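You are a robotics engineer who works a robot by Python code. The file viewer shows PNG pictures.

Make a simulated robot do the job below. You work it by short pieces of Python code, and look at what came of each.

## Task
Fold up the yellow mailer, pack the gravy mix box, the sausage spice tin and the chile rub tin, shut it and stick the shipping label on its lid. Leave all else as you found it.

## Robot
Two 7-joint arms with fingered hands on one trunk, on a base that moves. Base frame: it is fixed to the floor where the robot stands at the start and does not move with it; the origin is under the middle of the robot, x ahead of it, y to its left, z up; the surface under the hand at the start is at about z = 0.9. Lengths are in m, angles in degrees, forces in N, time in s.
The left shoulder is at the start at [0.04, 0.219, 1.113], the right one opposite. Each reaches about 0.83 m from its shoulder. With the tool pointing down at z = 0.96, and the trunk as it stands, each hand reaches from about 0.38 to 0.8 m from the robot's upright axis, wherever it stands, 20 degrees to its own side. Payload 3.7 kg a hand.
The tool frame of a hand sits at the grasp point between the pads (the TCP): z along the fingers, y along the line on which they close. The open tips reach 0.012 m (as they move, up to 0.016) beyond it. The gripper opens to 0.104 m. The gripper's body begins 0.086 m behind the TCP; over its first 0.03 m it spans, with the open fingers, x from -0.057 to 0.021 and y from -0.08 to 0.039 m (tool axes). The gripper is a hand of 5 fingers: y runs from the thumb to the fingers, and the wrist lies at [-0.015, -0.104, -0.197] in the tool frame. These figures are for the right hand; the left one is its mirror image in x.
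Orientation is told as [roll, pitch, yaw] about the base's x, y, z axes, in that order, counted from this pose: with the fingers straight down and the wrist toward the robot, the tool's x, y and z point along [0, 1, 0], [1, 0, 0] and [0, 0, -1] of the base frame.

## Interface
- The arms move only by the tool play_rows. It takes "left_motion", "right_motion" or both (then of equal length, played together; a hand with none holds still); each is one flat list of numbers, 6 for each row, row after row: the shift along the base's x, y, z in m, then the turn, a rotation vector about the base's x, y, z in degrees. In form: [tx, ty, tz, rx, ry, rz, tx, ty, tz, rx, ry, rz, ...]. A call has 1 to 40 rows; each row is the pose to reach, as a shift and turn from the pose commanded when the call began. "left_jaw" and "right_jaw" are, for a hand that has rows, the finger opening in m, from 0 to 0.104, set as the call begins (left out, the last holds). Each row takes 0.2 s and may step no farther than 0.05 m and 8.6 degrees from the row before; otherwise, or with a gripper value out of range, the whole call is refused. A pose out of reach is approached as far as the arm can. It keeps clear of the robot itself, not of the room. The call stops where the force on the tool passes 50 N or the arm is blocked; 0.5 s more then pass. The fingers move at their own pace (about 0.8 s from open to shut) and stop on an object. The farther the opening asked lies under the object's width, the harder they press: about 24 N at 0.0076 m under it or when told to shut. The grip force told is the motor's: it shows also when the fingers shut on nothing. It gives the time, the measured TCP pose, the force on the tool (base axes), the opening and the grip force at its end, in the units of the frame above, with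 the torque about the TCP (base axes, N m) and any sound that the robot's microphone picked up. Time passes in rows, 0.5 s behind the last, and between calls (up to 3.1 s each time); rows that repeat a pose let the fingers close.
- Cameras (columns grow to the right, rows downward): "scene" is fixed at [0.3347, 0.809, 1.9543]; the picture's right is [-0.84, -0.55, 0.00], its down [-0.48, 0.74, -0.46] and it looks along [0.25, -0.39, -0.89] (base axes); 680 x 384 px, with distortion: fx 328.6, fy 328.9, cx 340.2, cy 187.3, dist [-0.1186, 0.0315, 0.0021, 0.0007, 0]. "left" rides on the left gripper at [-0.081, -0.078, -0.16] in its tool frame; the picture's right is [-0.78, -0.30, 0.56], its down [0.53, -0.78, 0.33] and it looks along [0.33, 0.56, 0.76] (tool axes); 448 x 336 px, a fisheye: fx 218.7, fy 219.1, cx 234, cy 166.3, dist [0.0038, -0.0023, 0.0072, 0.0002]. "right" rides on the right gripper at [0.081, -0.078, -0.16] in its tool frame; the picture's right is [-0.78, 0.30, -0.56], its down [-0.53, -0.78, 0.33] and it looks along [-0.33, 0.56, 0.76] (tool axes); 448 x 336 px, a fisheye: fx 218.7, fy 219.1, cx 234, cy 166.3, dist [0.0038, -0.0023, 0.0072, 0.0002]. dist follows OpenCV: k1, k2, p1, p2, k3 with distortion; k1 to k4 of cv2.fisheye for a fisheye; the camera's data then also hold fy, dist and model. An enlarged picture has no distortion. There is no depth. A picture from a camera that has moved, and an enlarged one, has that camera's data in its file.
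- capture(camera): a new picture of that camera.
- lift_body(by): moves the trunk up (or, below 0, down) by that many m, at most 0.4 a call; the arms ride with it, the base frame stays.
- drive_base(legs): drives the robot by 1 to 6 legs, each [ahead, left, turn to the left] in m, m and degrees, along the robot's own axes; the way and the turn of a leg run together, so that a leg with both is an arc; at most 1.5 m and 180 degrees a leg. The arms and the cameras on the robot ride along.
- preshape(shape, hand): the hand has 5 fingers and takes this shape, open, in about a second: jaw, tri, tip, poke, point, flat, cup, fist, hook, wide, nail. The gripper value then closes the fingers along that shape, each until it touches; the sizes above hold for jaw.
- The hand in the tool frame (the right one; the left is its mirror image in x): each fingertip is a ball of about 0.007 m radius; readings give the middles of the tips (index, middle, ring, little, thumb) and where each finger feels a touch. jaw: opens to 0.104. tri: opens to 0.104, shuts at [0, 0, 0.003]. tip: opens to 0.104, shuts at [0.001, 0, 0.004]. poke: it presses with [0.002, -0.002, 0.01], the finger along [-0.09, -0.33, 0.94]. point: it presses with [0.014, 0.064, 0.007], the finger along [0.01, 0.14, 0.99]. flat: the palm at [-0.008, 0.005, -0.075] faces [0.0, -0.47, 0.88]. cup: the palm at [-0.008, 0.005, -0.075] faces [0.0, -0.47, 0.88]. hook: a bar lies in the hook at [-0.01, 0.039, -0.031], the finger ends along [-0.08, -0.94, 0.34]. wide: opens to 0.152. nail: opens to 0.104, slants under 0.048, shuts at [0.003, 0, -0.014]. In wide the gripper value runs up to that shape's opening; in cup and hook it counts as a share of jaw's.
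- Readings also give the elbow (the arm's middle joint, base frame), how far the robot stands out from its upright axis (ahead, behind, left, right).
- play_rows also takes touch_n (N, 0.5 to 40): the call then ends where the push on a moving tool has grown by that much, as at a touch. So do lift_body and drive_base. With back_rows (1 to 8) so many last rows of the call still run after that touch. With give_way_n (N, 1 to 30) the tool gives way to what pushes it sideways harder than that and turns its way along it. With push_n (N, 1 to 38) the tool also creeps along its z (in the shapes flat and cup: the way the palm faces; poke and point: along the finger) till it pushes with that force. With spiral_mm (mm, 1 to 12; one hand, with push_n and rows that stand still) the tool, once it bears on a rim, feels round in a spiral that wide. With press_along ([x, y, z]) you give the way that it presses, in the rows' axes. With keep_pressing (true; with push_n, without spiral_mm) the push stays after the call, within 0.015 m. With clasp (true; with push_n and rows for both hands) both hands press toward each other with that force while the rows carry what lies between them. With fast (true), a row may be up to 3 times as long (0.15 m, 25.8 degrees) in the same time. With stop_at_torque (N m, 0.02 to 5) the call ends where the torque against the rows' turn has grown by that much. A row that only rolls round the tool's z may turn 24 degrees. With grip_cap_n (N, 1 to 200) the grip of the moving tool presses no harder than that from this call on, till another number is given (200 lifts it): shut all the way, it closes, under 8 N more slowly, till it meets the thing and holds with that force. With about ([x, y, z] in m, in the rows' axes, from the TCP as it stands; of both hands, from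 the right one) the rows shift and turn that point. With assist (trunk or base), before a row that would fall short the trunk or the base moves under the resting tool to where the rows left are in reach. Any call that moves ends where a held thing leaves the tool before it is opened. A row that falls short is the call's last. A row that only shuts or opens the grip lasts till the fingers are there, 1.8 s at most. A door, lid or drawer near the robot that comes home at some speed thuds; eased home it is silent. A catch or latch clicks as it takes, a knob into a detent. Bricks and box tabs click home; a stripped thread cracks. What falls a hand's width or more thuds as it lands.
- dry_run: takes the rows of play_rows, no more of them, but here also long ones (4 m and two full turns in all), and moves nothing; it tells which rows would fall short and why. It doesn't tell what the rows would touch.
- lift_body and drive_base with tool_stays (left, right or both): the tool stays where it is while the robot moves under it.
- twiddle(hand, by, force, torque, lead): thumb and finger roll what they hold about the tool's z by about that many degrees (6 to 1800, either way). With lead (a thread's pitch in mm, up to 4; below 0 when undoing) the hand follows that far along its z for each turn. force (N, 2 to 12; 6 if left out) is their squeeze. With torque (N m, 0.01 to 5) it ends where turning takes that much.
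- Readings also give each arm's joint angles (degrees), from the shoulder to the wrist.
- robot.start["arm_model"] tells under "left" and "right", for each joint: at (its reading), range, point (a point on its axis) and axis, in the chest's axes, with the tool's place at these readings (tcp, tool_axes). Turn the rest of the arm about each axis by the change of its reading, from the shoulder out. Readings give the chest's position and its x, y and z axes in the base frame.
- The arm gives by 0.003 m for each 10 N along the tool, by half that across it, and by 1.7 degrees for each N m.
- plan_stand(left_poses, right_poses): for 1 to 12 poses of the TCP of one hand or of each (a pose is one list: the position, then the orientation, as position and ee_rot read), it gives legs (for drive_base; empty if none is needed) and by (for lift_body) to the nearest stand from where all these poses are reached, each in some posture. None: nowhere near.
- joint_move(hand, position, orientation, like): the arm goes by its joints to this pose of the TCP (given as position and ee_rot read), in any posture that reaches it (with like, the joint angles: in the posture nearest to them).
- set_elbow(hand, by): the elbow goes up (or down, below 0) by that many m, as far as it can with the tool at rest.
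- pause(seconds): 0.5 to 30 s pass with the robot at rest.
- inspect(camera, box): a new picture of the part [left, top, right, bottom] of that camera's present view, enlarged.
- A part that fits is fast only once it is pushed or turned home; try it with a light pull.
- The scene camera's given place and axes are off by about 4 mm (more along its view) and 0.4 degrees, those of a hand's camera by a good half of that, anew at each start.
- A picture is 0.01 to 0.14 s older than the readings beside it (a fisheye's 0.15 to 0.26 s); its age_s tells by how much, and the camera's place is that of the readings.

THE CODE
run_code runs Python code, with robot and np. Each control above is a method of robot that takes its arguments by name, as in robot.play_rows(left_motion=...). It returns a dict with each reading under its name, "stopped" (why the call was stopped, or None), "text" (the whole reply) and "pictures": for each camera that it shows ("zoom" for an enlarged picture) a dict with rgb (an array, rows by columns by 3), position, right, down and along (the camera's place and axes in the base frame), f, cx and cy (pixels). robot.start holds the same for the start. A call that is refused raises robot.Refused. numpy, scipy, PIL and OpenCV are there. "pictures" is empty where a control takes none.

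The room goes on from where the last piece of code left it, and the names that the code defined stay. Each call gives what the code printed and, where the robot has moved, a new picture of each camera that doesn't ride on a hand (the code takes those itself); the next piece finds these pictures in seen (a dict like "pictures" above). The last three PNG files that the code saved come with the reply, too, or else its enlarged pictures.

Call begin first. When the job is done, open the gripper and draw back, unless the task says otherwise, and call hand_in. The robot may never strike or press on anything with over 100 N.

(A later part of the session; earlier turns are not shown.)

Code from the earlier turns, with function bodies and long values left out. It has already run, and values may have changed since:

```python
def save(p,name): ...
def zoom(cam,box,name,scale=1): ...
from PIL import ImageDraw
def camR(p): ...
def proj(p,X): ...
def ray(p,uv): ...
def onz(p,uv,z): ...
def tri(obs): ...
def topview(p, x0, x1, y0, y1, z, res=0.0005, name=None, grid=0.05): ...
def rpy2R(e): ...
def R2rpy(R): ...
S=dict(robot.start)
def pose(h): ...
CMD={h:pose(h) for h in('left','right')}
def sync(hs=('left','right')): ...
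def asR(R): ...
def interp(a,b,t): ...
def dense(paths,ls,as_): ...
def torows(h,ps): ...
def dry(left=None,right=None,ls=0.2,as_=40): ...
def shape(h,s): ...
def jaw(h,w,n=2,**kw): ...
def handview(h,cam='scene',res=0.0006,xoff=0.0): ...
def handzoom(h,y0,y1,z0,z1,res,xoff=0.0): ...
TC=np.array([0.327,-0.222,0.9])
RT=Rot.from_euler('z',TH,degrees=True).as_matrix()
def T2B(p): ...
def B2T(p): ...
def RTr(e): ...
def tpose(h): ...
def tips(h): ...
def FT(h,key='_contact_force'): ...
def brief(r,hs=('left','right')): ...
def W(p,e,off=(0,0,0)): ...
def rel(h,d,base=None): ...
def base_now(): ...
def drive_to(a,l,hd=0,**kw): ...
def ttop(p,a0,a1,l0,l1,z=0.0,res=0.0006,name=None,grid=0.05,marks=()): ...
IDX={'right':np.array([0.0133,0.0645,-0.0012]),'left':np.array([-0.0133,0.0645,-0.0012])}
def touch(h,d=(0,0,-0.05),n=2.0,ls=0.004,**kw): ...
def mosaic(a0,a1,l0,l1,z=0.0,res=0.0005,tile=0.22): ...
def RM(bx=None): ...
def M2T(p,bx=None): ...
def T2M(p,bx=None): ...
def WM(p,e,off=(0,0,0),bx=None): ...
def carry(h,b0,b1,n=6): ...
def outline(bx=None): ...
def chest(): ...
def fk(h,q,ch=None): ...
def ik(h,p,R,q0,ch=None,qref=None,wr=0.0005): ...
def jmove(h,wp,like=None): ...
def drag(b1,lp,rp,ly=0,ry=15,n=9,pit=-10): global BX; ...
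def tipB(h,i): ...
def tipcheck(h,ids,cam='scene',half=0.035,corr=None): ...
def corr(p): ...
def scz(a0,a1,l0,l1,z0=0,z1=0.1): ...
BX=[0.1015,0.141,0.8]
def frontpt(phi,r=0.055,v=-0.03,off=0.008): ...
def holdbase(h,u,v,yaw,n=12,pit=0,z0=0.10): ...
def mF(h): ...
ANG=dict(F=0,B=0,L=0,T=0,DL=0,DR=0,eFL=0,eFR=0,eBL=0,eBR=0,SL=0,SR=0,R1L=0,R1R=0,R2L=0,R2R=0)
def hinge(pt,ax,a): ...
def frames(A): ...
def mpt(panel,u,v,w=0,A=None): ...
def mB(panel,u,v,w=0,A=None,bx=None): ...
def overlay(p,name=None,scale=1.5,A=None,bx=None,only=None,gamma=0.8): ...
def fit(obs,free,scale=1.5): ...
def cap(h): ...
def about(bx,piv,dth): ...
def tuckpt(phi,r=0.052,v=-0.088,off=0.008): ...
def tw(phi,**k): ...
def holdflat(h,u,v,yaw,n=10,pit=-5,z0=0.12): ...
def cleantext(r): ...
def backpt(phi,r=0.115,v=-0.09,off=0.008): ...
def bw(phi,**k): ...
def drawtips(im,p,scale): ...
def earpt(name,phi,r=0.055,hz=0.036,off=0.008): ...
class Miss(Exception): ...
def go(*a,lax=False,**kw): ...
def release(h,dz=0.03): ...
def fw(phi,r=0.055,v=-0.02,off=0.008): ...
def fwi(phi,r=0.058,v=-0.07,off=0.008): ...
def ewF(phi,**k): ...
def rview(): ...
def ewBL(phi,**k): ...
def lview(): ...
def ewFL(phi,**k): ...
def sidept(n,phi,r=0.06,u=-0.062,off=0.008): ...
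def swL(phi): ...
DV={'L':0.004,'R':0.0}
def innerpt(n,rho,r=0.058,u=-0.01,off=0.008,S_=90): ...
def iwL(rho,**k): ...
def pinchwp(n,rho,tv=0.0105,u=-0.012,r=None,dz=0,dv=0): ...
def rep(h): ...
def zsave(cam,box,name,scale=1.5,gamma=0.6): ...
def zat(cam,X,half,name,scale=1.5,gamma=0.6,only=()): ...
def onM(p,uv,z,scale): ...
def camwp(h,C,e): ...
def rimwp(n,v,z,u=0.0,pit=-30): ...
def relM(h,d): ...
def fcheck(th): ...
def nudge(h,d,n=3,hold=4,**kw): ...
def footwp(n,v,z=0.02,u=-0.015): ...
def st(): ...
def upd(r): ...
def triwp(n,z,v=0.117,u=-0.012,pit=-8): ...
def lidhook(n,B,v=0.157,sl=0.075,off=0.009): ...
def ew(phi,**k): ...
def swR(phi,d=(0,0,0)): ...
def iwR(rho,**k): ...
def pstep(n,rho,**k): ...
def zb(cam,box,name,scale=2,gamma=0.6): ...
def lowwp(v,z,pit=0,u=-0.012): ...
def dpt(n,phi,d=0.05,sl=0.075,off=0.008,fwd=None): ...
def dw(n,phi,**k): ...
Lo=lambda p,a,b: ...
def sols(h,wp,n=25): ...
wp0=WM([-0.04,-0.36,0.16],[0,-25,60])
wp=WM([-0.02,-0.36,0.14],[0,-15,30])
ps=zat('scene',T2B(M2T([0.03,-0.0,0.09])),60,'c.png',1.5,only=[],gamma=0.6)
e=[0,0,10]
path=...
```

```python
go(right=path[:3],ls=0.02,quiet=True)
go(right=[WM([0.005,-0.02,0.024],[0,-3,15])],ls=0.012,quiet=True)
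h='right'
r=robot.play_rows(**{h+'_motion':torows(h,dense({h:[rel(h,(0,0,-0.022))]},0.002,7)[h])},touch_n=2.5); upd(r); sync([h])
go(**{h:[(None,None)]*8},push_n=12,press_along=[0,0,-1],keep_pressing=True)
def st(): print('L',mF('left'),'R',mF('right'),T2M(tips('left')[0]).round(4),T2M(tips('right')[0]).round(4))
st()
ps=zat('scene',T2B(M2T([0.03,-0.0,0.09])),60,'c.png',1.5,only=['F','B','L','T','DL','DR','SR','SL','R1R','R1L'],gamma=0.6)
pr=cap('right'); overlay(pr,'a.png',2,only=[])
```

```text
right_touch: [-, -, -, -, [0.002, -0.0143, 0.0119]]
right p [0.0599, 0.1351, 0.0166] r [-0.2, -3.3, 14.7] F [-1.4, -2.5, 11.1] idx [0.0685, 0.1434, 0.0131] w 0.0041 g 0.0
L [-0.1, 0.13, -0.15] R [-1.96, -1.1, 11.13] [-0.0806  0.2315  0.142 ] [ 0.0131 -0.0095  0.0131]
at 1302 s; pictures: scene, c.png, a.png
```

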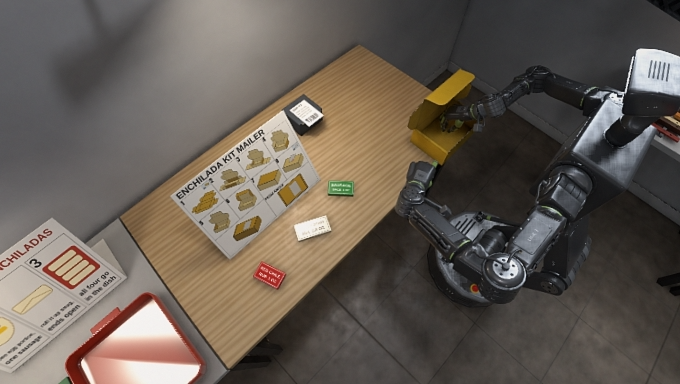

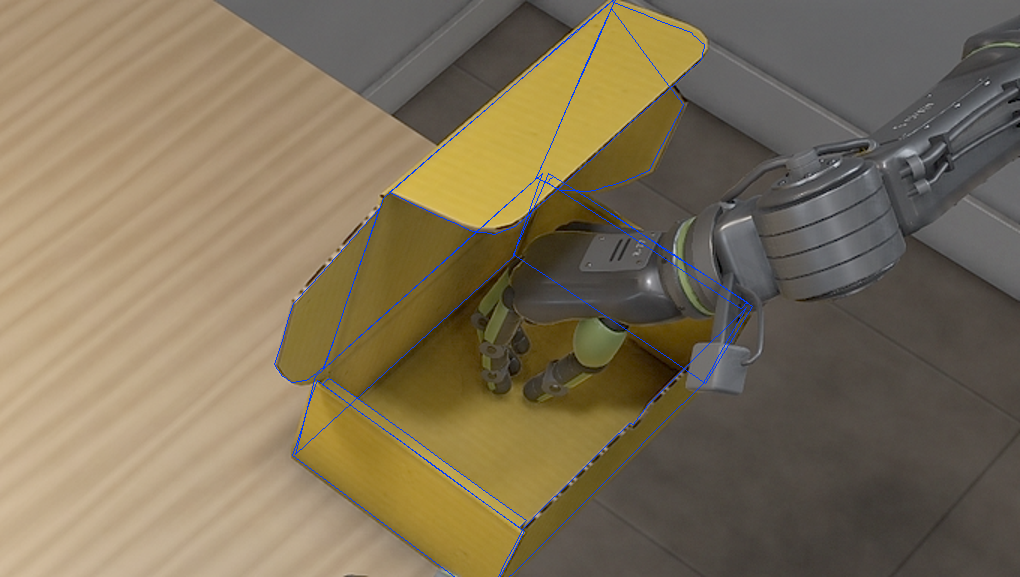

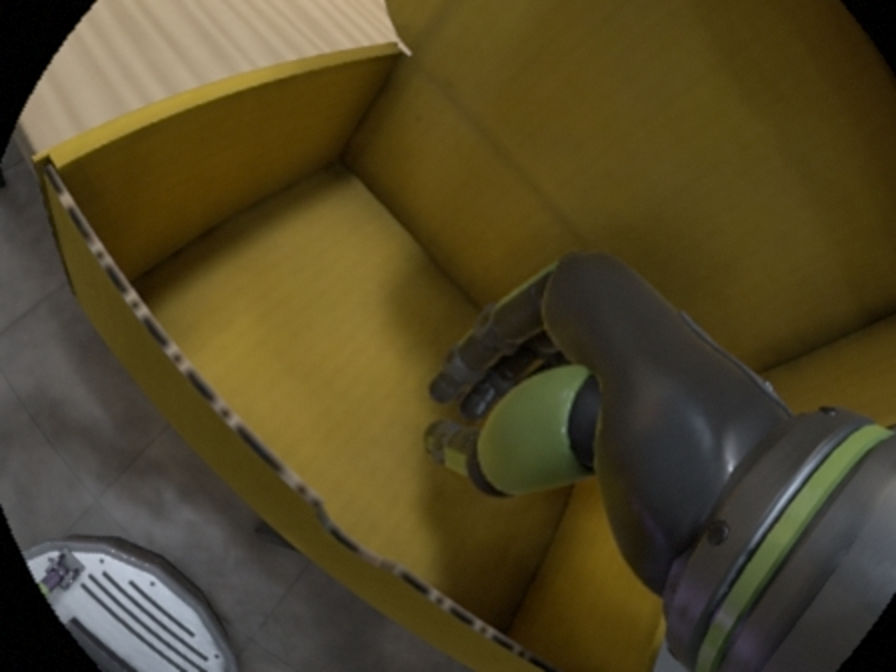

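```python
DV.update(L=0.001,R=-0.001); ANG.update(B=85.5,L=4)
go(left=[WM([0.0,0.26,0.16],[0,-30,-75],IDX['left']),dw('L',0,d=0.11,off=0.022)],quiet=True)
go(left=[dw('L',0,off=0.022)],ls=0.01,hold=2,quiet=True); st()
for ph in ([0,10,20],[30,40],[50,60],[68,76]):
    go(left=[dw('L',p) for p in ph],ls=0.005,hold=2,quiet=True); print(ph[-1],end=' '); st()
    if np.linalg.norm(mF('left'))>7: break
pr=cap('right'); overlay(pr,'a.png',2,only=[])
ps=zat('scene',T2B(M2T([0.03,-0.0,0.13])),60,'c.png',1.5,only=[],gamma=0.6)
```

```text
L [-0.1, 0.07, -0.3] R [-1.17, -2.8, 11.3] [0.1041 0.165  0.1518] [ 0.0123 -0.0101  0.0135]
20 L [1.47, 0.49, -0.41] R [-0.89, -2.87, 11.06] [0.0674 0.1636 0.152 ] [ 0.013  -0.01    0.0136]
40 L [2.99, 2.37, 0.16] R [-2.11, -1.84, 11.22] [0.0471 0.1574 0.1534] [ 0.0126 -0.0097  0.0137]
60 L [2.68, 3.12, -0.29] R [-3.5, -1.34, 11.94] [0.0328 0.1478 0.1528] [ 0.0122 -0.0077  0.0128]
76 L [1.65, 2.86, -0.62] R [-4.38, -1.09, 11.76] [0.0274 0.1325 0.1528] [ 0.0121 -0.0076  0.0125]
at 1314 s; pictures: scene, a.png, c.png
```

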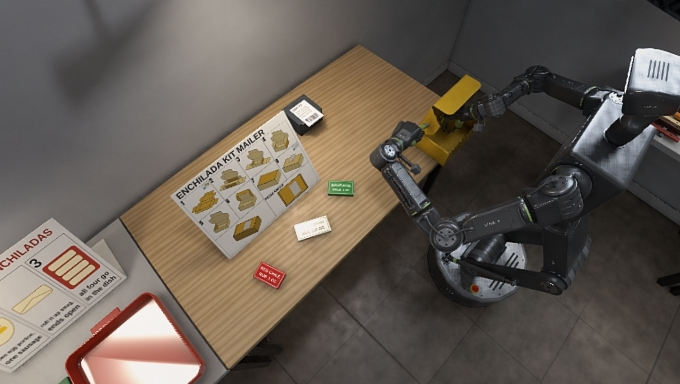

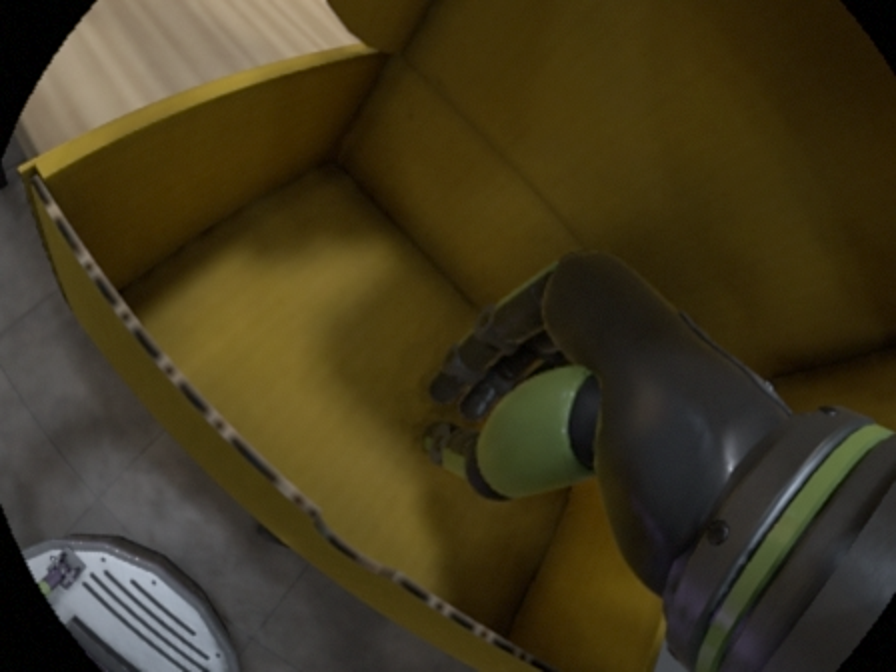

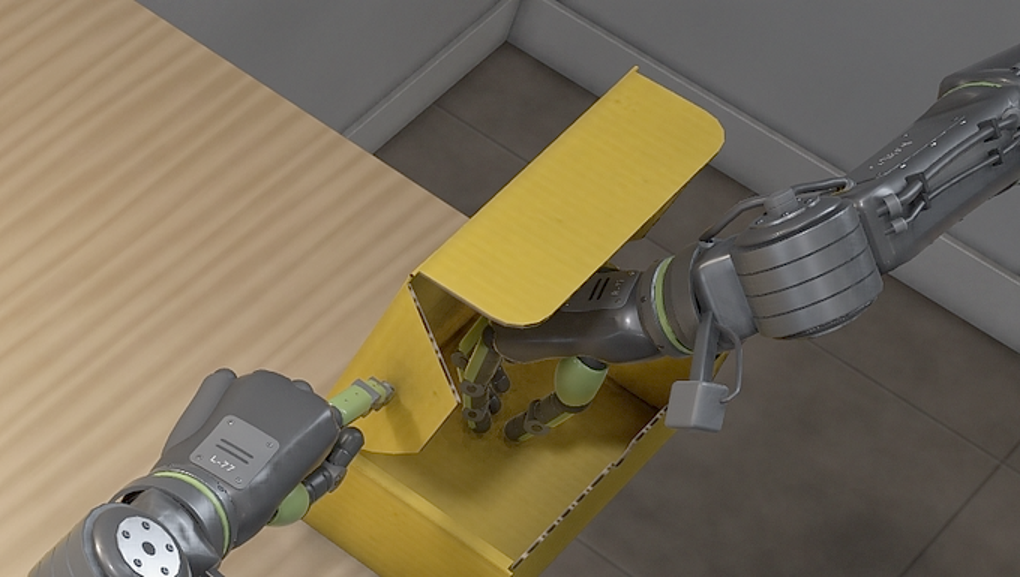

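```python
for ph in (84,92,100,110,119):
    go(left=[dw('L',ph)],ls=0.003,hold=2,quiet=True); print(ph,end=' '); st()
    if np.linalg.norm(mF('left'))>9: break
ps=zat('scene',T2B(M2T([0.03,-0.0,0.13])),60,'c.png',1.5,only=[],gamma=0.6)
pr=cap('right'); overlay(pr,'a.png',2,only=[])
```

```text
84 L [1.46, 2.86, -0.21] R [-4.55, -1.69, 12.25] [0.0258 0.1261 0.1552] [ 0.012  -0.0074  0.0127]
92 L [0.41, 3.34, 0.86] R [-4.24, -1.87, 12.11] [0.0261 0.1231 0.1556] [ 0.0119 -0.0074  0.0126]
100 L [0.32, 3.29, 0.02] R [-3.73, -2.46, 11.75] [0.0258 0.1147 0.1542] [ 0.0111 -0.0092  0.0132]
110 L [-0.57, 2.02, 0.13] R [-3.67, -2.94, 12.37] [0.0275 0.1039 0.1536] [ 0.0114 -0.0095  0.0135]
119 L [-0.8, 2.05, 0.43] R [-2.81, -2.8, 11.92] [0.0315 0.0953 0.1554] [ 0.0117 -0.0094  0.0136]
at 1321 s; pictures: scene, c.png, a.png
```

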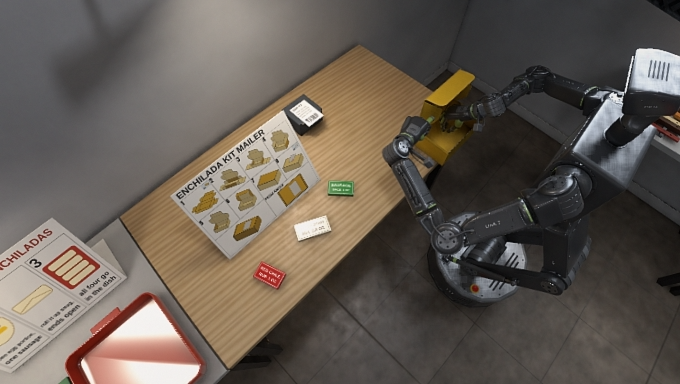

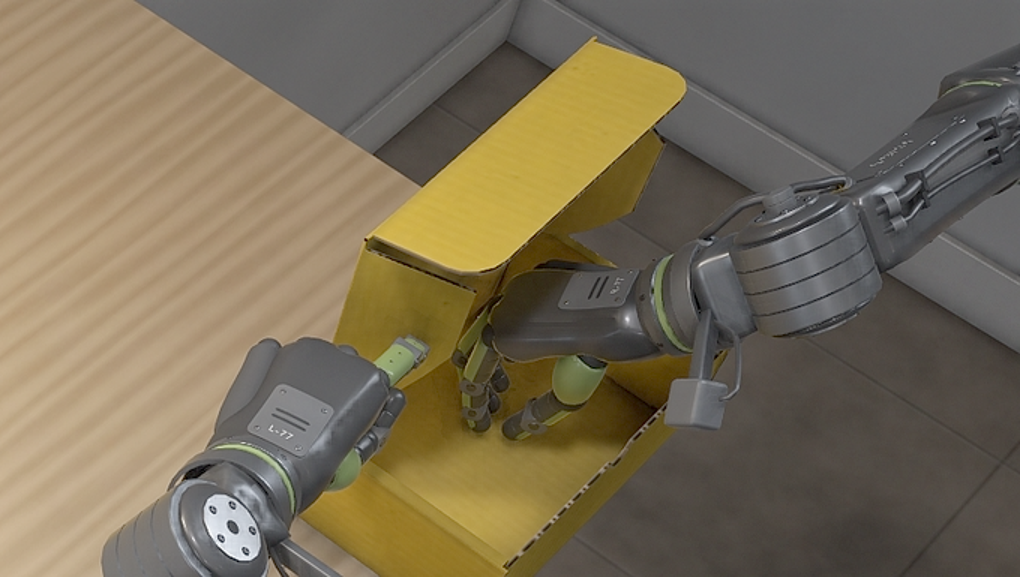

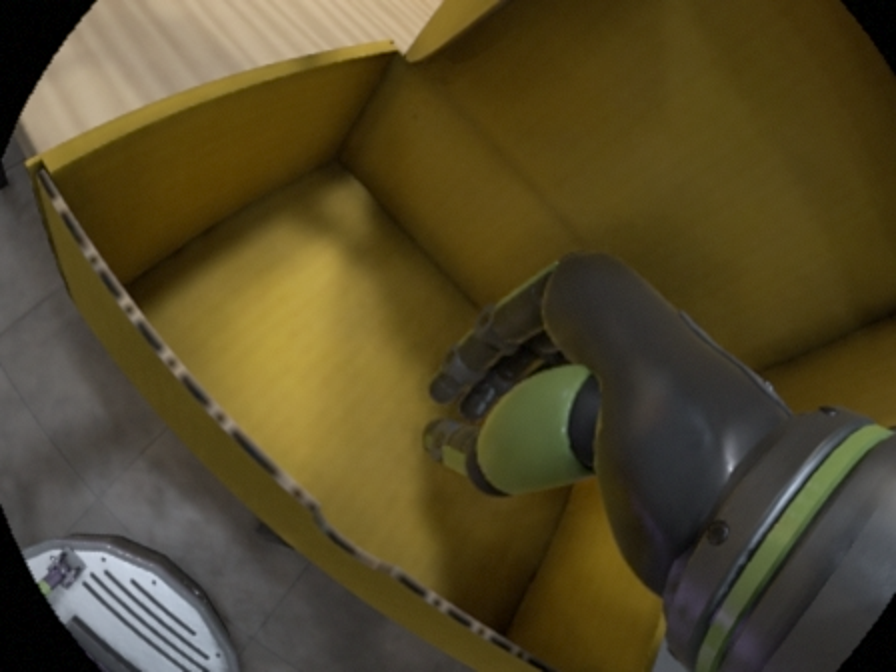

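```python
ANG.update(DL=115)
fit(Lo(ps,(366,239),(594,37))+[(ps,'SL',-0.078,0.1973,(506,567)),(ps,'DR',0.2735,-0.1768,(665,144)),(ps,'DR',0.219,-0.1768,(634,212)),(ps,'DL',0.2735,0.1768,(476,292)),(ps,'DL',0.2965,0.1098,(362,248))],['a','l','t','L','DL','DR'])
```

```text
{'a': 0.0537, 'l': 0.1527, 't': -0.5296, 'L': 5.8062, 'DL': 126.3507, 'DR': 95.2068} res mm [0.4, -0.6, 2.4, 0.7, 1.1, 1.7, 0.4, -0.1, -2.0, -2.1, -2.8, -0.0, 0.4, 0.4]
at 1321 s; pictures: none, as the robot has not moved
```

```python
upd(robot.pause(seconds=10)); st()
ANG.update(L=4,DL=0)
go(left=[dw('L',105),dw('L',90),dw('L',80,off=0.02)],ls=0.006,quiet=True)
go(left=[WM([0.06,0.26,0.17],[0,-33,-75],IDX['left'])],quiet=True)
ANG.update(DL=96)
ps=zat('scene',T2B(M2T([0.03,-0.0,0.13])),60,'c.png',1.5,only=[],gamma=0.6)
pl=cap('left'); overlay(pl,'b.png',2,only=[])
pr=cap('right'); overlay(pr,'a.png',2,only=['DL','SL','R1L','R2L','B'])
```

```text
L [-0.76, 1.35, 0.26] R [-1.31, -1.3, 11.86] [0.033  0.0971 0.1548] [ 0.0149 -0.0087  0.0139]
at 1335 s; pictures: scene, c.png, b.png, a.png
```

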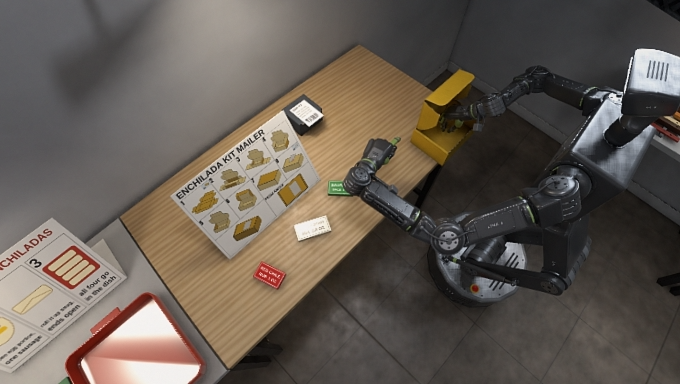

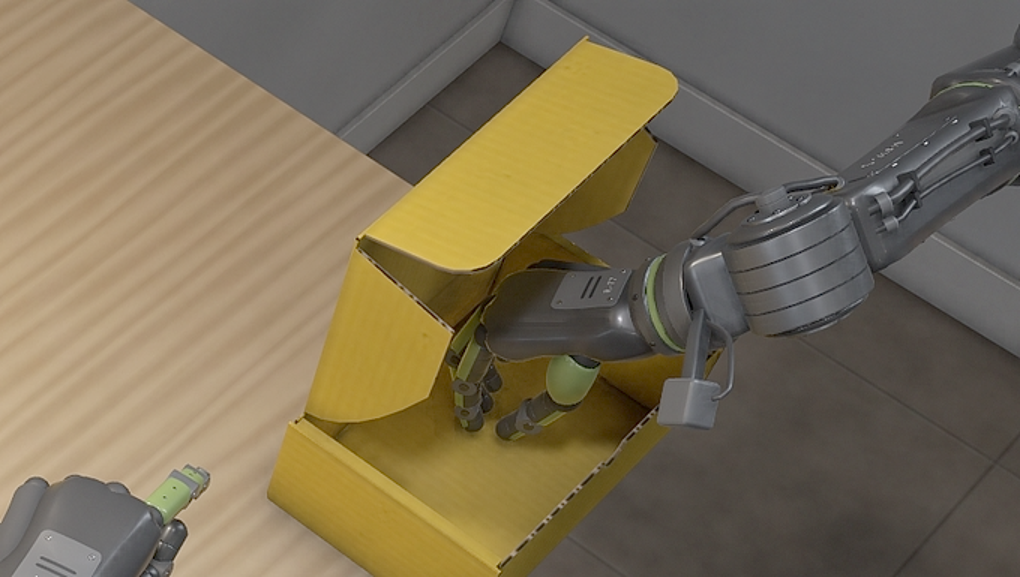

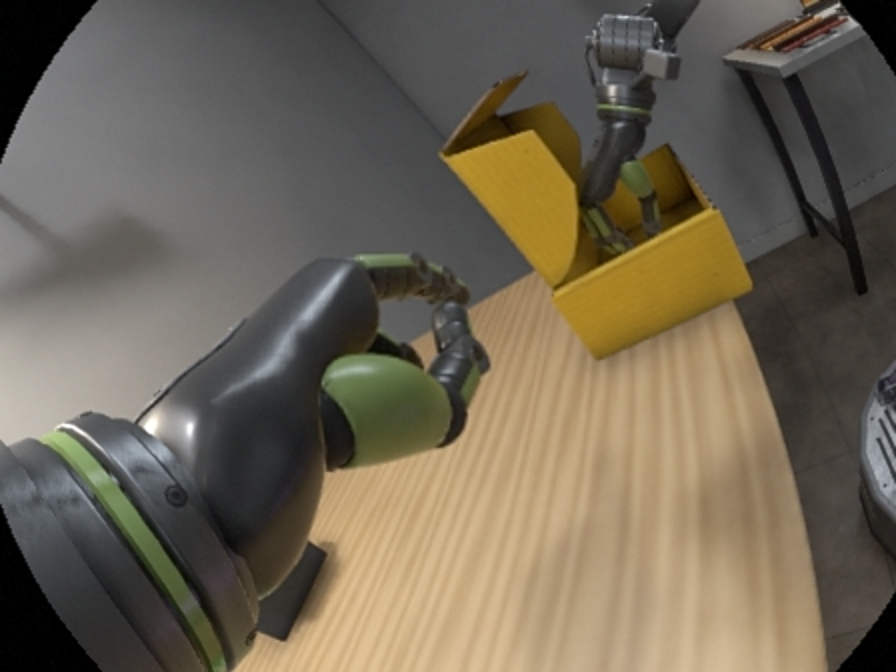

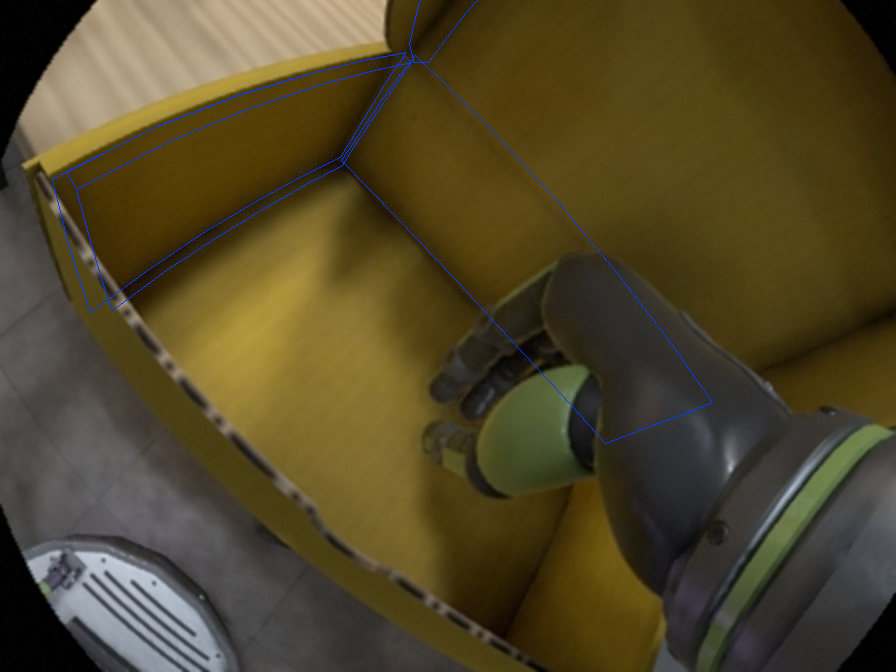

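```python
fit(Lo(ps,(358,239),(586,37))+[(ps,'SL',-0.078,0.1973,(498,568)),(ps,'SL',0.078,0.1973,(291,423)),(ps,'base',0.077,0.1198,(268,496)),(ps,'DR',0.2735,-0.1768,(657,144)),(ps,'DR',0.219,-0.1768,(626,212)),(ps,'DL',0.2735,0.1768,(453,333)),(ps,'DL',0.219,0.1768,(430,397))],['a','l','t','L','DL','DR'])
go(left=[WM([-0.06,0.24,0.22],[0,-30,-50],IDX['left'])],quiet=True)
def sz(box,name):
    p=corr(robot.inspect(camera='scene',box=box)['pictures']['zoom']); overlay(p,name,1.5,only=[],gamma=0.9); return p
i1=sz([315,170,369,204],'a.png'); i2=sz([285,208,345,246],'b.png'); i3=sz([240,254,300,292],'c.png')
```

```text
{'a': 0.0546, 'l': 0.1544, 't': -0.1654, 'L': 6.1628, 'DL': 101.4275, 'DR': 93.7455} res mm [0.7, 1.3, 1.5, 1.9, 1.4, 1.7, 1.1, -0.8, 1.0, 0.5, 0.5, 0.2, -2.0, -2.1, -0.5, -0.2, -3.7, -2.5]
at 1337 s; pictures: scene, a.png, b.png, c.png
```

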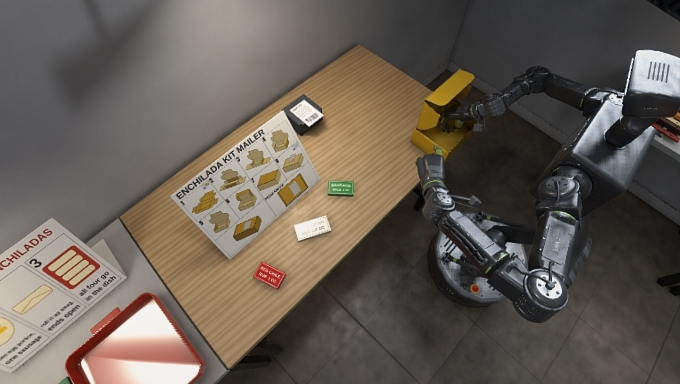

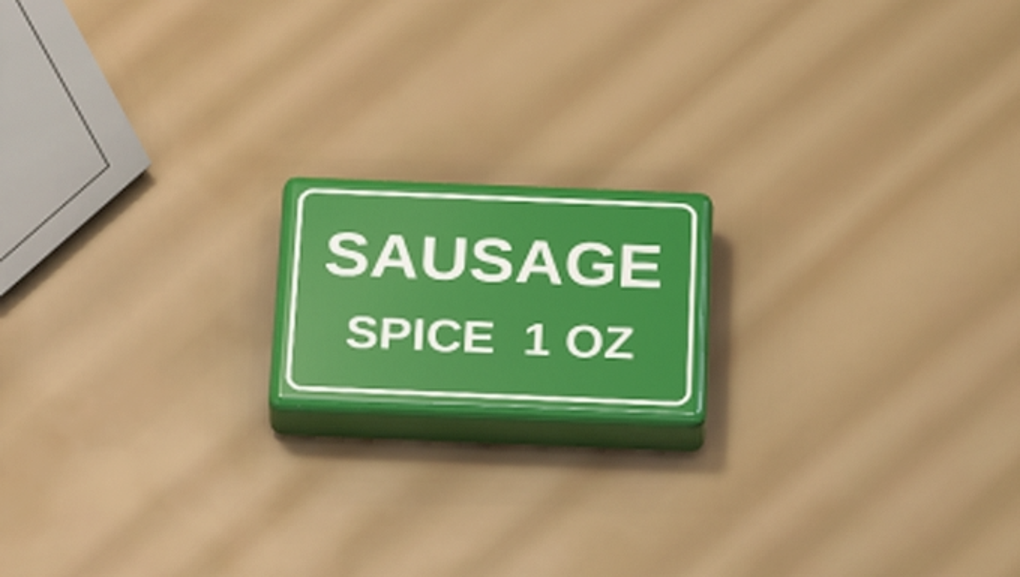

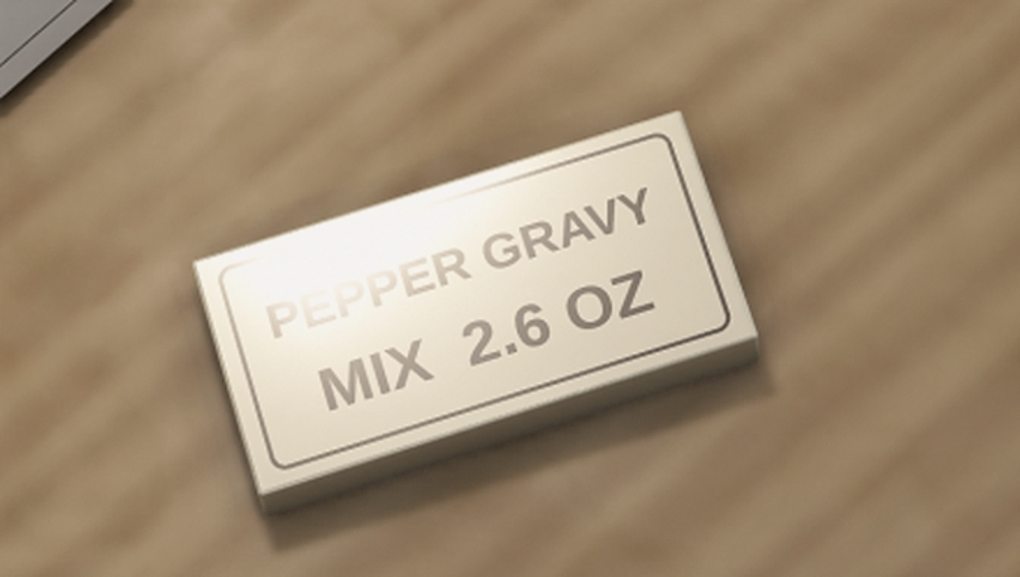

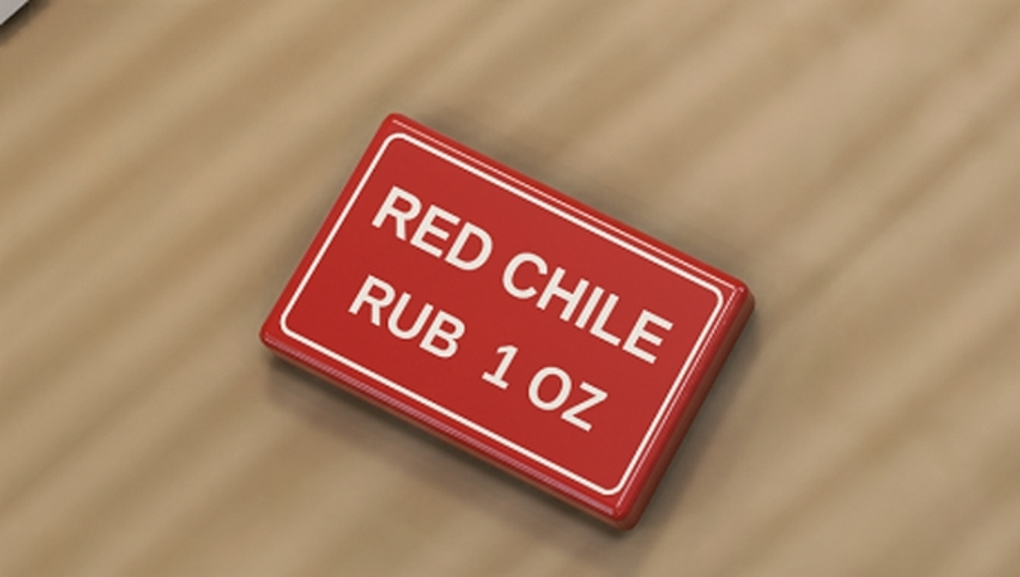

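```python
ANG.update(DL=98,DR=97)
def P3(p,uv,z,scale=1.5): return B2T(onz(p,np.array(uv)/scale-0.5,TC[2]+z))[0]
def item(p,top,bot,name):
    hs=[]
    for i,uv in bot:
        b=P3(p,uv,0); zs=np.linspace(0.005,0.05,91); d=[np.linalg.norm(P3(p,top[i],z)[:2]-b[:2]) for z in zs]; hs.append(zs[np.argmin(d)])
    h=np.mean(hs); C=np.array([P3(p,uv,h) for uv in top]); c=C.mean(0)
    lv=(C[0]-C[1]+C[3]-C[2])/2; sv=(C[0]-C[3]+C[1]-C[2])/2
    yaw=np.degrees(np.arctan2(-lv[0],lv[1]))
    print(name,'h',np.round(hs,3),'centre',c.round(4),'L',np.linalg.norm(lv).round(4),'W',np.linalg.norm(sv).round(4),'yaw of short axis',round(yaw,1),round(np.degrees(np.arctan2(sv[1],sv[0])),1))
    return dict(c=c,h=h,L=np.linalg.norm(lv),W=np.linalg.norm(sv),yaw=yaw)
IT={}
IT['sausage']=item(i1,[(286,176),(714,194),(708,420),(269,402)],[(2,(703,453)),(3,(272,435))],'sausage')
IT['gravy']=item(i2,[(193,263),(680,111),(757,337),(260,495)],[(2,(757,361)),(3,(265,514))],'gravy')
IT['chile']=item(i3,[(389,109),(751,286),(622,523),(257,337)],[(1,(759,305)),(2,(633,536))],'chile')
print('card',P3(i1,(152,172),0))
```

```text
sausage h [0.016 0.016] centre [0.1799 0.617  0.0155] L 0.0915 W 0.0539 yaw of short axis -48.2 -48.3
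gravy h [0.016 0.013] centre [0.1419 0.7937 0.0142] L 0.1143 W 0.0571 yaw of short axis -26.8 -27.1
chile h [0.016 0.014] centre [0.1243 0.9999 0.0155] L 0.0909 W 0.0547 yaw of short axis -70.8 -70.6
card [0.25961869 0.64118624 0.        ]
at 1337 s; pictures: none, as the robot has not moved
```

```python
upd(robot.play_rows(right_motion=[0,0,0.015,0,0,0]*3)); sync(['right'])
e=[0,0,10]
go(right=[WM([0.0,-0.02,0.085],[0,-3,15]),WM([-0.052,-0.03,0.11],e),WM([-0.05,-0.24,0.11],e),WM([-0.03,-0.32,0.15],[0,-10,20])],ls=0.02,quiet=True)
shape('left','jaw'); jaw('left',0.04,n=4,quiet=True)
ps=zat('scene',T2B(M2T([0.03,-0.0,0.09])),60,'c.png',1.5,only=['F','B','L','T','DL','DR','SR','SL','R1R','R1L'],gamma=0.6)
gw=lambda z,d=(0,0,0): WM(np.array([-0.048,0.1165,z])+d,[0,-8,-88],(0,0,0.004))
dry(left=[gw(0.12,(-0.02,0.03,0.02)),gw(0.11),gw(0.055),gw(0.055,(0.04,0,0)),gw(0.055,(0.04,0.176,0))],ls=0.05)
print(S['left_joint angles'])
```

```text
every row is in reach
left fingertips at the last pose, as now bent (base frame): [[0.451, 0.183, 0.96], [0.468, 0.18, 0.96], [0.483, 0.178, 0.964], [0.498, 0.174, 0.976], [0.466, 0.236, 0.954]]
[52.1, 108.8, -60.6, 119.5, 163.7, -37.0, -78.2]
at 1347 s; pictures: scene, c.png
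```

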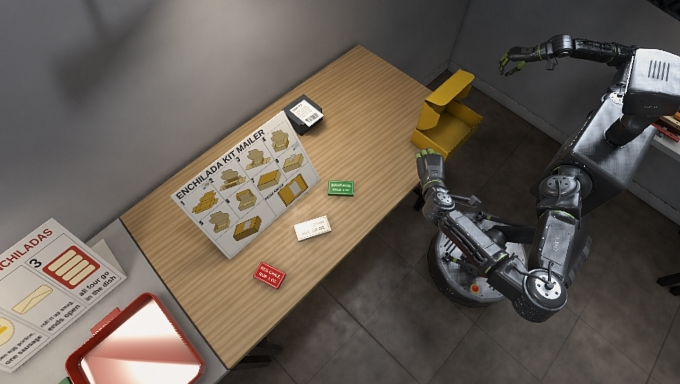

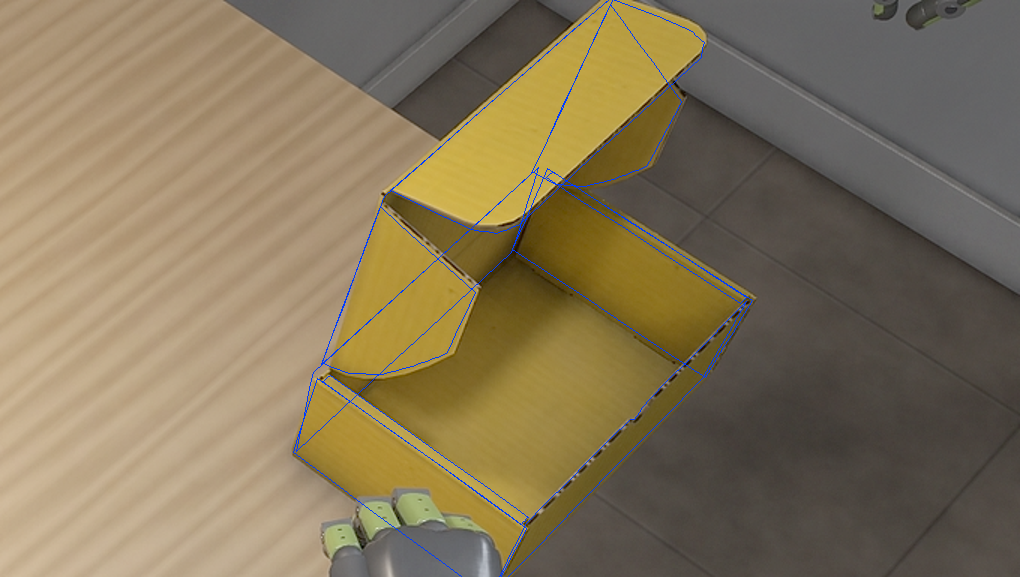

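```python
gw=lambda z,d=(0,0,0): WM(np.array([-0.052,0.1175,z])+d,[0,-8,-89],(0,0,0.004))
go(left=[gw(0.13,(-0.02,0.04,0.02)),gw(0.11)],quiet=True)
go(left=[gw(0.058)],ls=0.008,hold=2); st()
jaw('left',0.0,n=8,grip_cap_n=10); st()
ps=zat('scene',T2B(M2T([0.03,0.05,0.09])),60,'c.png',1.5,only=['F','B','L','T','DL','DR','SR','SL','R1R','R1L'],gamma=0.6)
```

```text
left p [0.0023, 0.2738, 0.0646] r [-0.2, -7.8, -89.3] F [1.0, 0.1, 0.5] idx [-0.0033, 0.2457, 0.0641] w 0.0407 g 0.0
L [-0.06, -0.44, -0.19] R [0.06, -0.16, -0.23] [-0.0581  0.0912  0.0641] [-0.0218 -0.3121  0.1474]
    left_touch: [[-0.0068, 0.0046, 0.0041], [0.0116, 0.003, 0.003], [0.027, 0.0014, -0.0009], [0.0413, 0.0034, -0.0134], [0.0003, -0.0062, 0.0037]]
left p [0.0026, 0.274, 0.0646] r [-0.2, -7.7, -89.5] F [-0.2, -0.5, 0.0] idx [-0.0031, 0.2659, 0.0619] w 0.004 g 10.1
L [-0.04, -0.05, 0.19] R [0.07, 0.01, 0.01] [-0.058   0.1114  0.0619] [-0.0218 -0.3121  0.1474]
at 1355 s; pictures: scene, c.png
```

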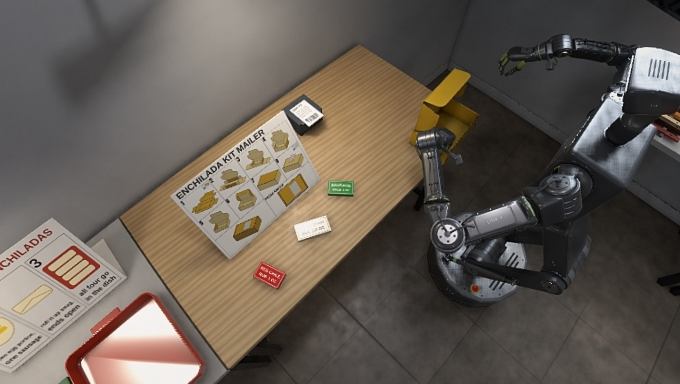

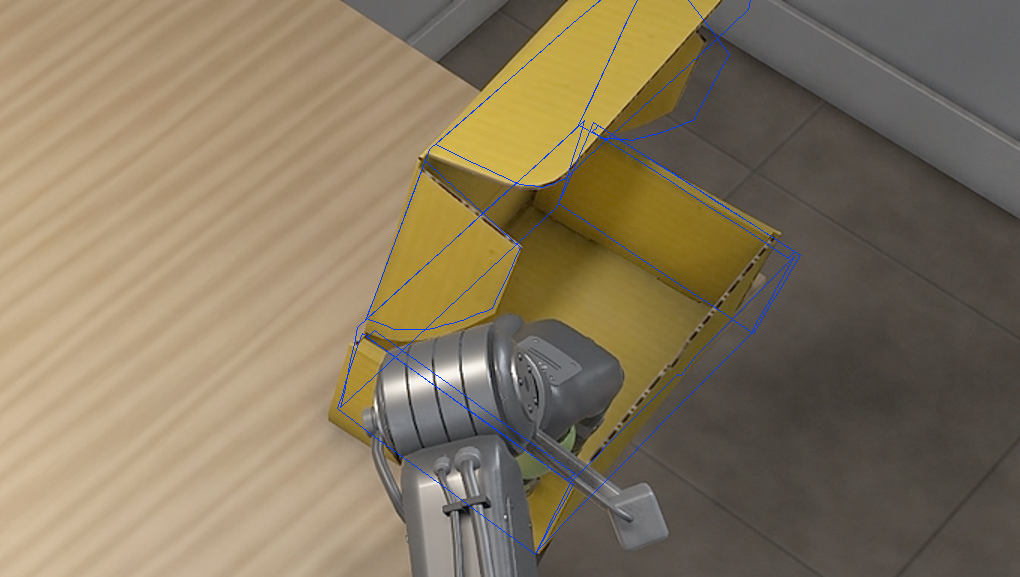

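```python
fit([(ps,'SR',-0.078,-0.1973,(779,235)),(ps,'base',0.077,0.1198,(330,419)),(ps,'SL',0.078,0.1973,(353,343)),(ps,'L',0.305,0.1098,(420,158)),(ps,'DL',0.2735,0.1768,(521,246))],['a','l','t'])
def boxmove(h,bx):
    p,R=CMD[h]; pm=T2M(B2T(p)); Rm=RM().T@RT.T@R
    return WM(pm,Rm,bx=bx)
b1=[0.092,BX[1]+0.02,BX[2]/2]; b2=[0.093,0.33,0.0]
w=[boxmove('left',b1),boxmove('left',b2)]
r=dry(left=w,ls=0.05)
if 'every row' in r['text']:
    go(left=w,ls=0.008,hold=2); BX[:]=b2; st()
ps=zat('scene',T2B(M2T([0.03,0.0,0.09])),60,'c.png',1.5,only=['F','B','L','T','DL','DR','SR','SL','R1R','R1L'],gamma=0.6)
```

```text
{'a': 0.0636, 'l': 0.1562, 't': 4.5352} res mm [-0.8, -0.1, 1.4, -0.9, 1.5, -0.7, 0.5, 0.1, -2.5, 2.0]
every row is in reach
left fingertips at the last pose, as now bent (base frame): [[0.448, 0.207, 0.961], [0.465, 0.202, 0.96], [0.482, 0.199, 0.964], [0.495, 0.196, 0.977], [0.458, 0.224, 0.959]]
    left_touch: [[-0.0055, 0.0043, 0.0045], [0.0115, 0.0018, 0.0031], [0.0261, 0.0019, -0.0016], -, [0.0001, -0.0077, 0.0038]]
left p [0.0406, 0.4527, 0.0644] r [-0.4, -7.9, -93.7] F [-0.4, 0.1, 0.2] idx [0.0344, 0.445, 0.0617] w 0.0034 g 9.5
L [0.16, -0.13, 0.37] R [0.16, -0.06, -0.05] [-0.0586  0.115   0.0617] [-0.0621 -0.486   0.1482]
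at 1361 s; pictures: scene, c.png
```

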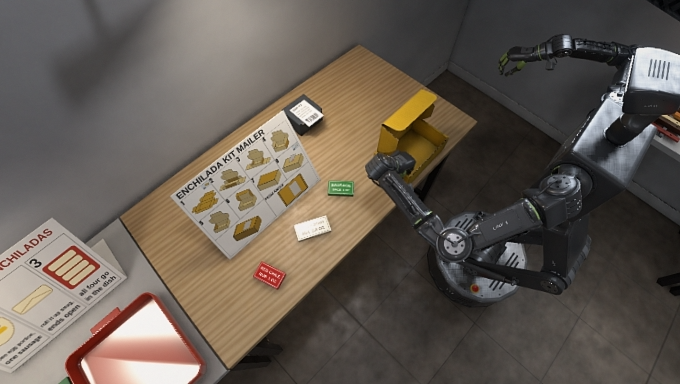

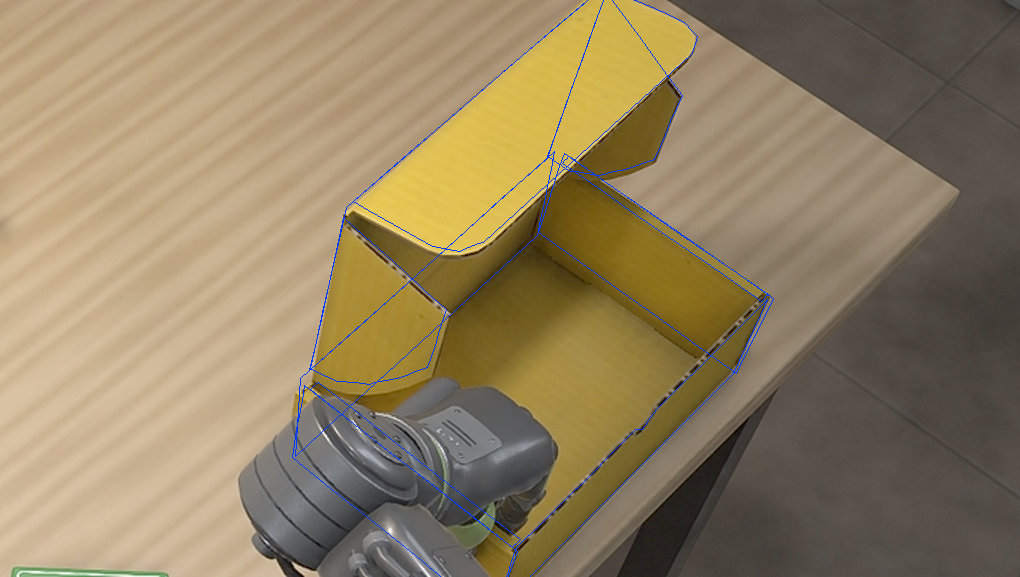

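```python
jaw('left',0.04,n=5,quiet=True)
go(left=[relM('left',(0,0,0.055)),relM('left',(-0.03,0.07,0.08))],ls=0.012,quiet=True)
go(left=[W([0.06,0.60,0.18],[0,-10,-40])],quiet=True); print(S['left_joint angles'])
go(right=[W([-0.02,-0.17,0.17],[0,-10,10])],quiet=True); print(S['right_joint angles'])
print(base_now())
r=robot.plan_stand(left_poses=[[*map(float,w[0]),*map(float,R2rpy(w[1]))] for w in (W([0.142,0.794,0.014],[0,0,-27]),W([0.142,0.794,0.15],[0,0,-27]),W([0.093,0.33,0.016],[0,0,0]),W([0.05,0.33,0.115],[0,0,0]))]); print(r['text'])
```

```text
[54.2, 84.5, -40.7, 81.0, 118.7, -69.9, -47.7]
[66.1, 92.3, -56.1, 140.7, 66.1, -60.1, 46.2]
(np.float64(-0.4037647128608183), np.float64(0.12495821961128065), -0.5)
legs: [[0.075, 0.225, 0.0]]
by: 0.0
at 1369 s; pictures: scene
```

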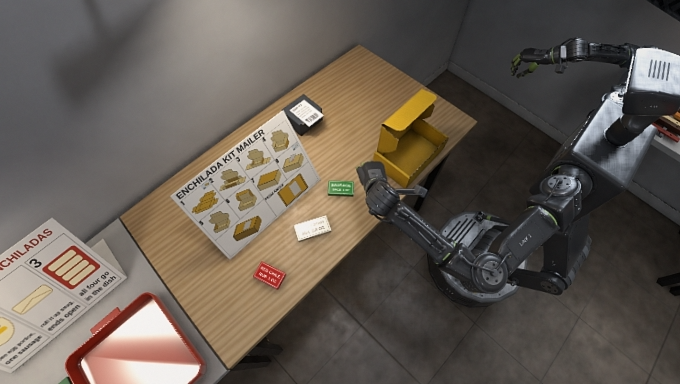

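```python
drive_to(-0.405,0.35,-0.5)
g=IT['gravy']
go(left=[W([g['c'][0]+0.0,g['c'][1],0.10],[0,0,g['yaw']])],left_jaw=0.085,hold=2); print(S['left_joint angles'])
def drawitem(p,it,name,scale=2):
    im=overlay(p,None,scale,only=[]); d=ImageDraw.Draw(im); y=np.radians(it['yaw']); e1=np.array([np.cos(y),np.sin(y),0]); e2=np.array([-np.sin(y),np.cos(y),0])
    C=[it['c']+a*e1*it['W']/2+b*e2*it['L']/2 for a,b in((1,1),(1,-1),(-1,-1),(-1,1),(1,1))]
    Q=np.vstack([np.linspace(C[i],C[i+1],6) for i in range(4)]); uv=(proj(p,T2B(Q))+0.5)*scale; d.line([tuple(q) for q in uv],fill=(0,60,255)); im.save(name)
pl=cap('left'); drawitem(pl,g,'b.png')
ps=zat('scene',T2B(M2T([0.03,0.0,0.09])),62,'c.png',1.5,only=[],gamma=0.6)
```

```text
base [-0.41  0.35 -0.4 ] None
left p [0.1404, 0.7925, 0.1008] r [0.0, -0.2, -26.7] F [-1.5, 0.4, -0.1] idx [0.1814, 0.7652, 0.0968] w 0.0855 g 0.0
[59.9, 66.1, -47.4, 76.2, 89.3, -66.6, -24.1]
at 1373 s; pictures: scene, b.png, c.png
```

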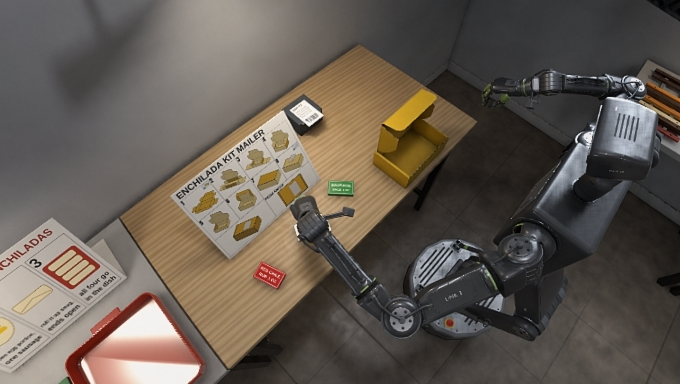

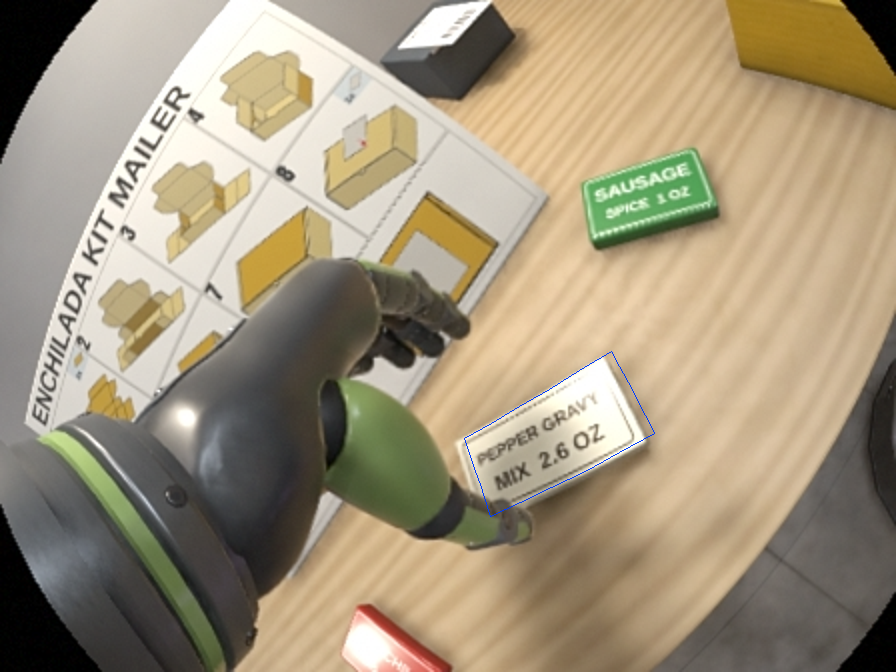

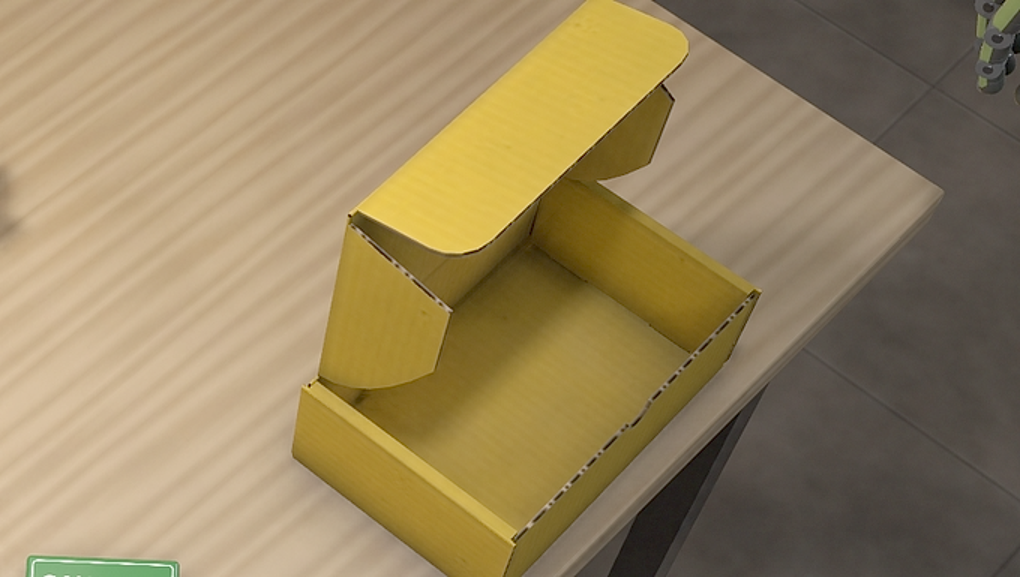

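```python
fit([(ps,'SR',-0.078,-0.1973,(760,291)),(ps,'base',0.077,0.1198,(293,455)),(ps,'SL',0.078,0.1973,(304,386)),(ps,'SL',-0.078,0.1973,(514,543)),(ps,'L',0.305,0.1098,(349,214)),(ps,'DL',0.2735,0.1768,(451,311)),(ps,'DR',0.2735,-0.1768,(674,99))],['a','l','t','L'])
def pick(it,dc=(0.001,0.004,0),cap_=10):
    c=it['c']+dc; e=[0,0,it['yaw']]
    go(left=[W([c[0],c[1],0.06],e),W([c[0],c[1],0.028],e)],left_jaw=float(it['W']+0.024),ls=0.012,quiet=True)
    r=robot.play_rows(left_motion=torows('left',dense({'left':[rel('left',(0,0,-0.02))]},0.002,7)['left']),touch_n=2.0); upd(r); sync(['left'])
    z=B2T(pose('left')[0])[2]; print('touch z',round(z,4),r['stopped'],S.get('left_touch'))
    go(left=[W([c[0],c[1],z+0.003],e)],quiet=True,hold=1)
    r=jaw('left',0.0,n=8,grip_cap_n=cap_); print(mF('left'))
    return z
zg=pick(g)
pl=cap('left'); drawitem(pl,g,'b.png')
```

```text
{'a': 0.0951, 'l': 0.3323, 't': 0.9542, 'L': 7.2359} res mm [-1.0, 1.1, 1.8, -0.7, 1.7, -1.5, 1.2, -0.6, 0.7, 0.1, -2.1, 0.7, -2.0, 1.4]
touch z 0.0115 stopped in row 10 (left hand): the force on the tool changed by as much as was asked; the commanded pose now lies on the row's line, as far along as the tool got [None, [0.0069, 0.0481, 0.0117], None, None, None]
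    left_touch: [[-0.0056, 0.0265, 0.0046], [0.0113, 0.0265, 0.0035], [0.0281, 0.027, 0.0002], -, [-0.0002, -0.0314, 0.0026]]
left p [0.1433, 0.7974, 0.0161] r [-0.0, 0.2, -26.9] F [0.4, -0.6, 0.3] idx [0.1683, 0.7773, 0.0127] w 0.0508 g 10.6
[0.29, -0.07, -0.16]
at 1381 s; pictures: scene, b.png
```

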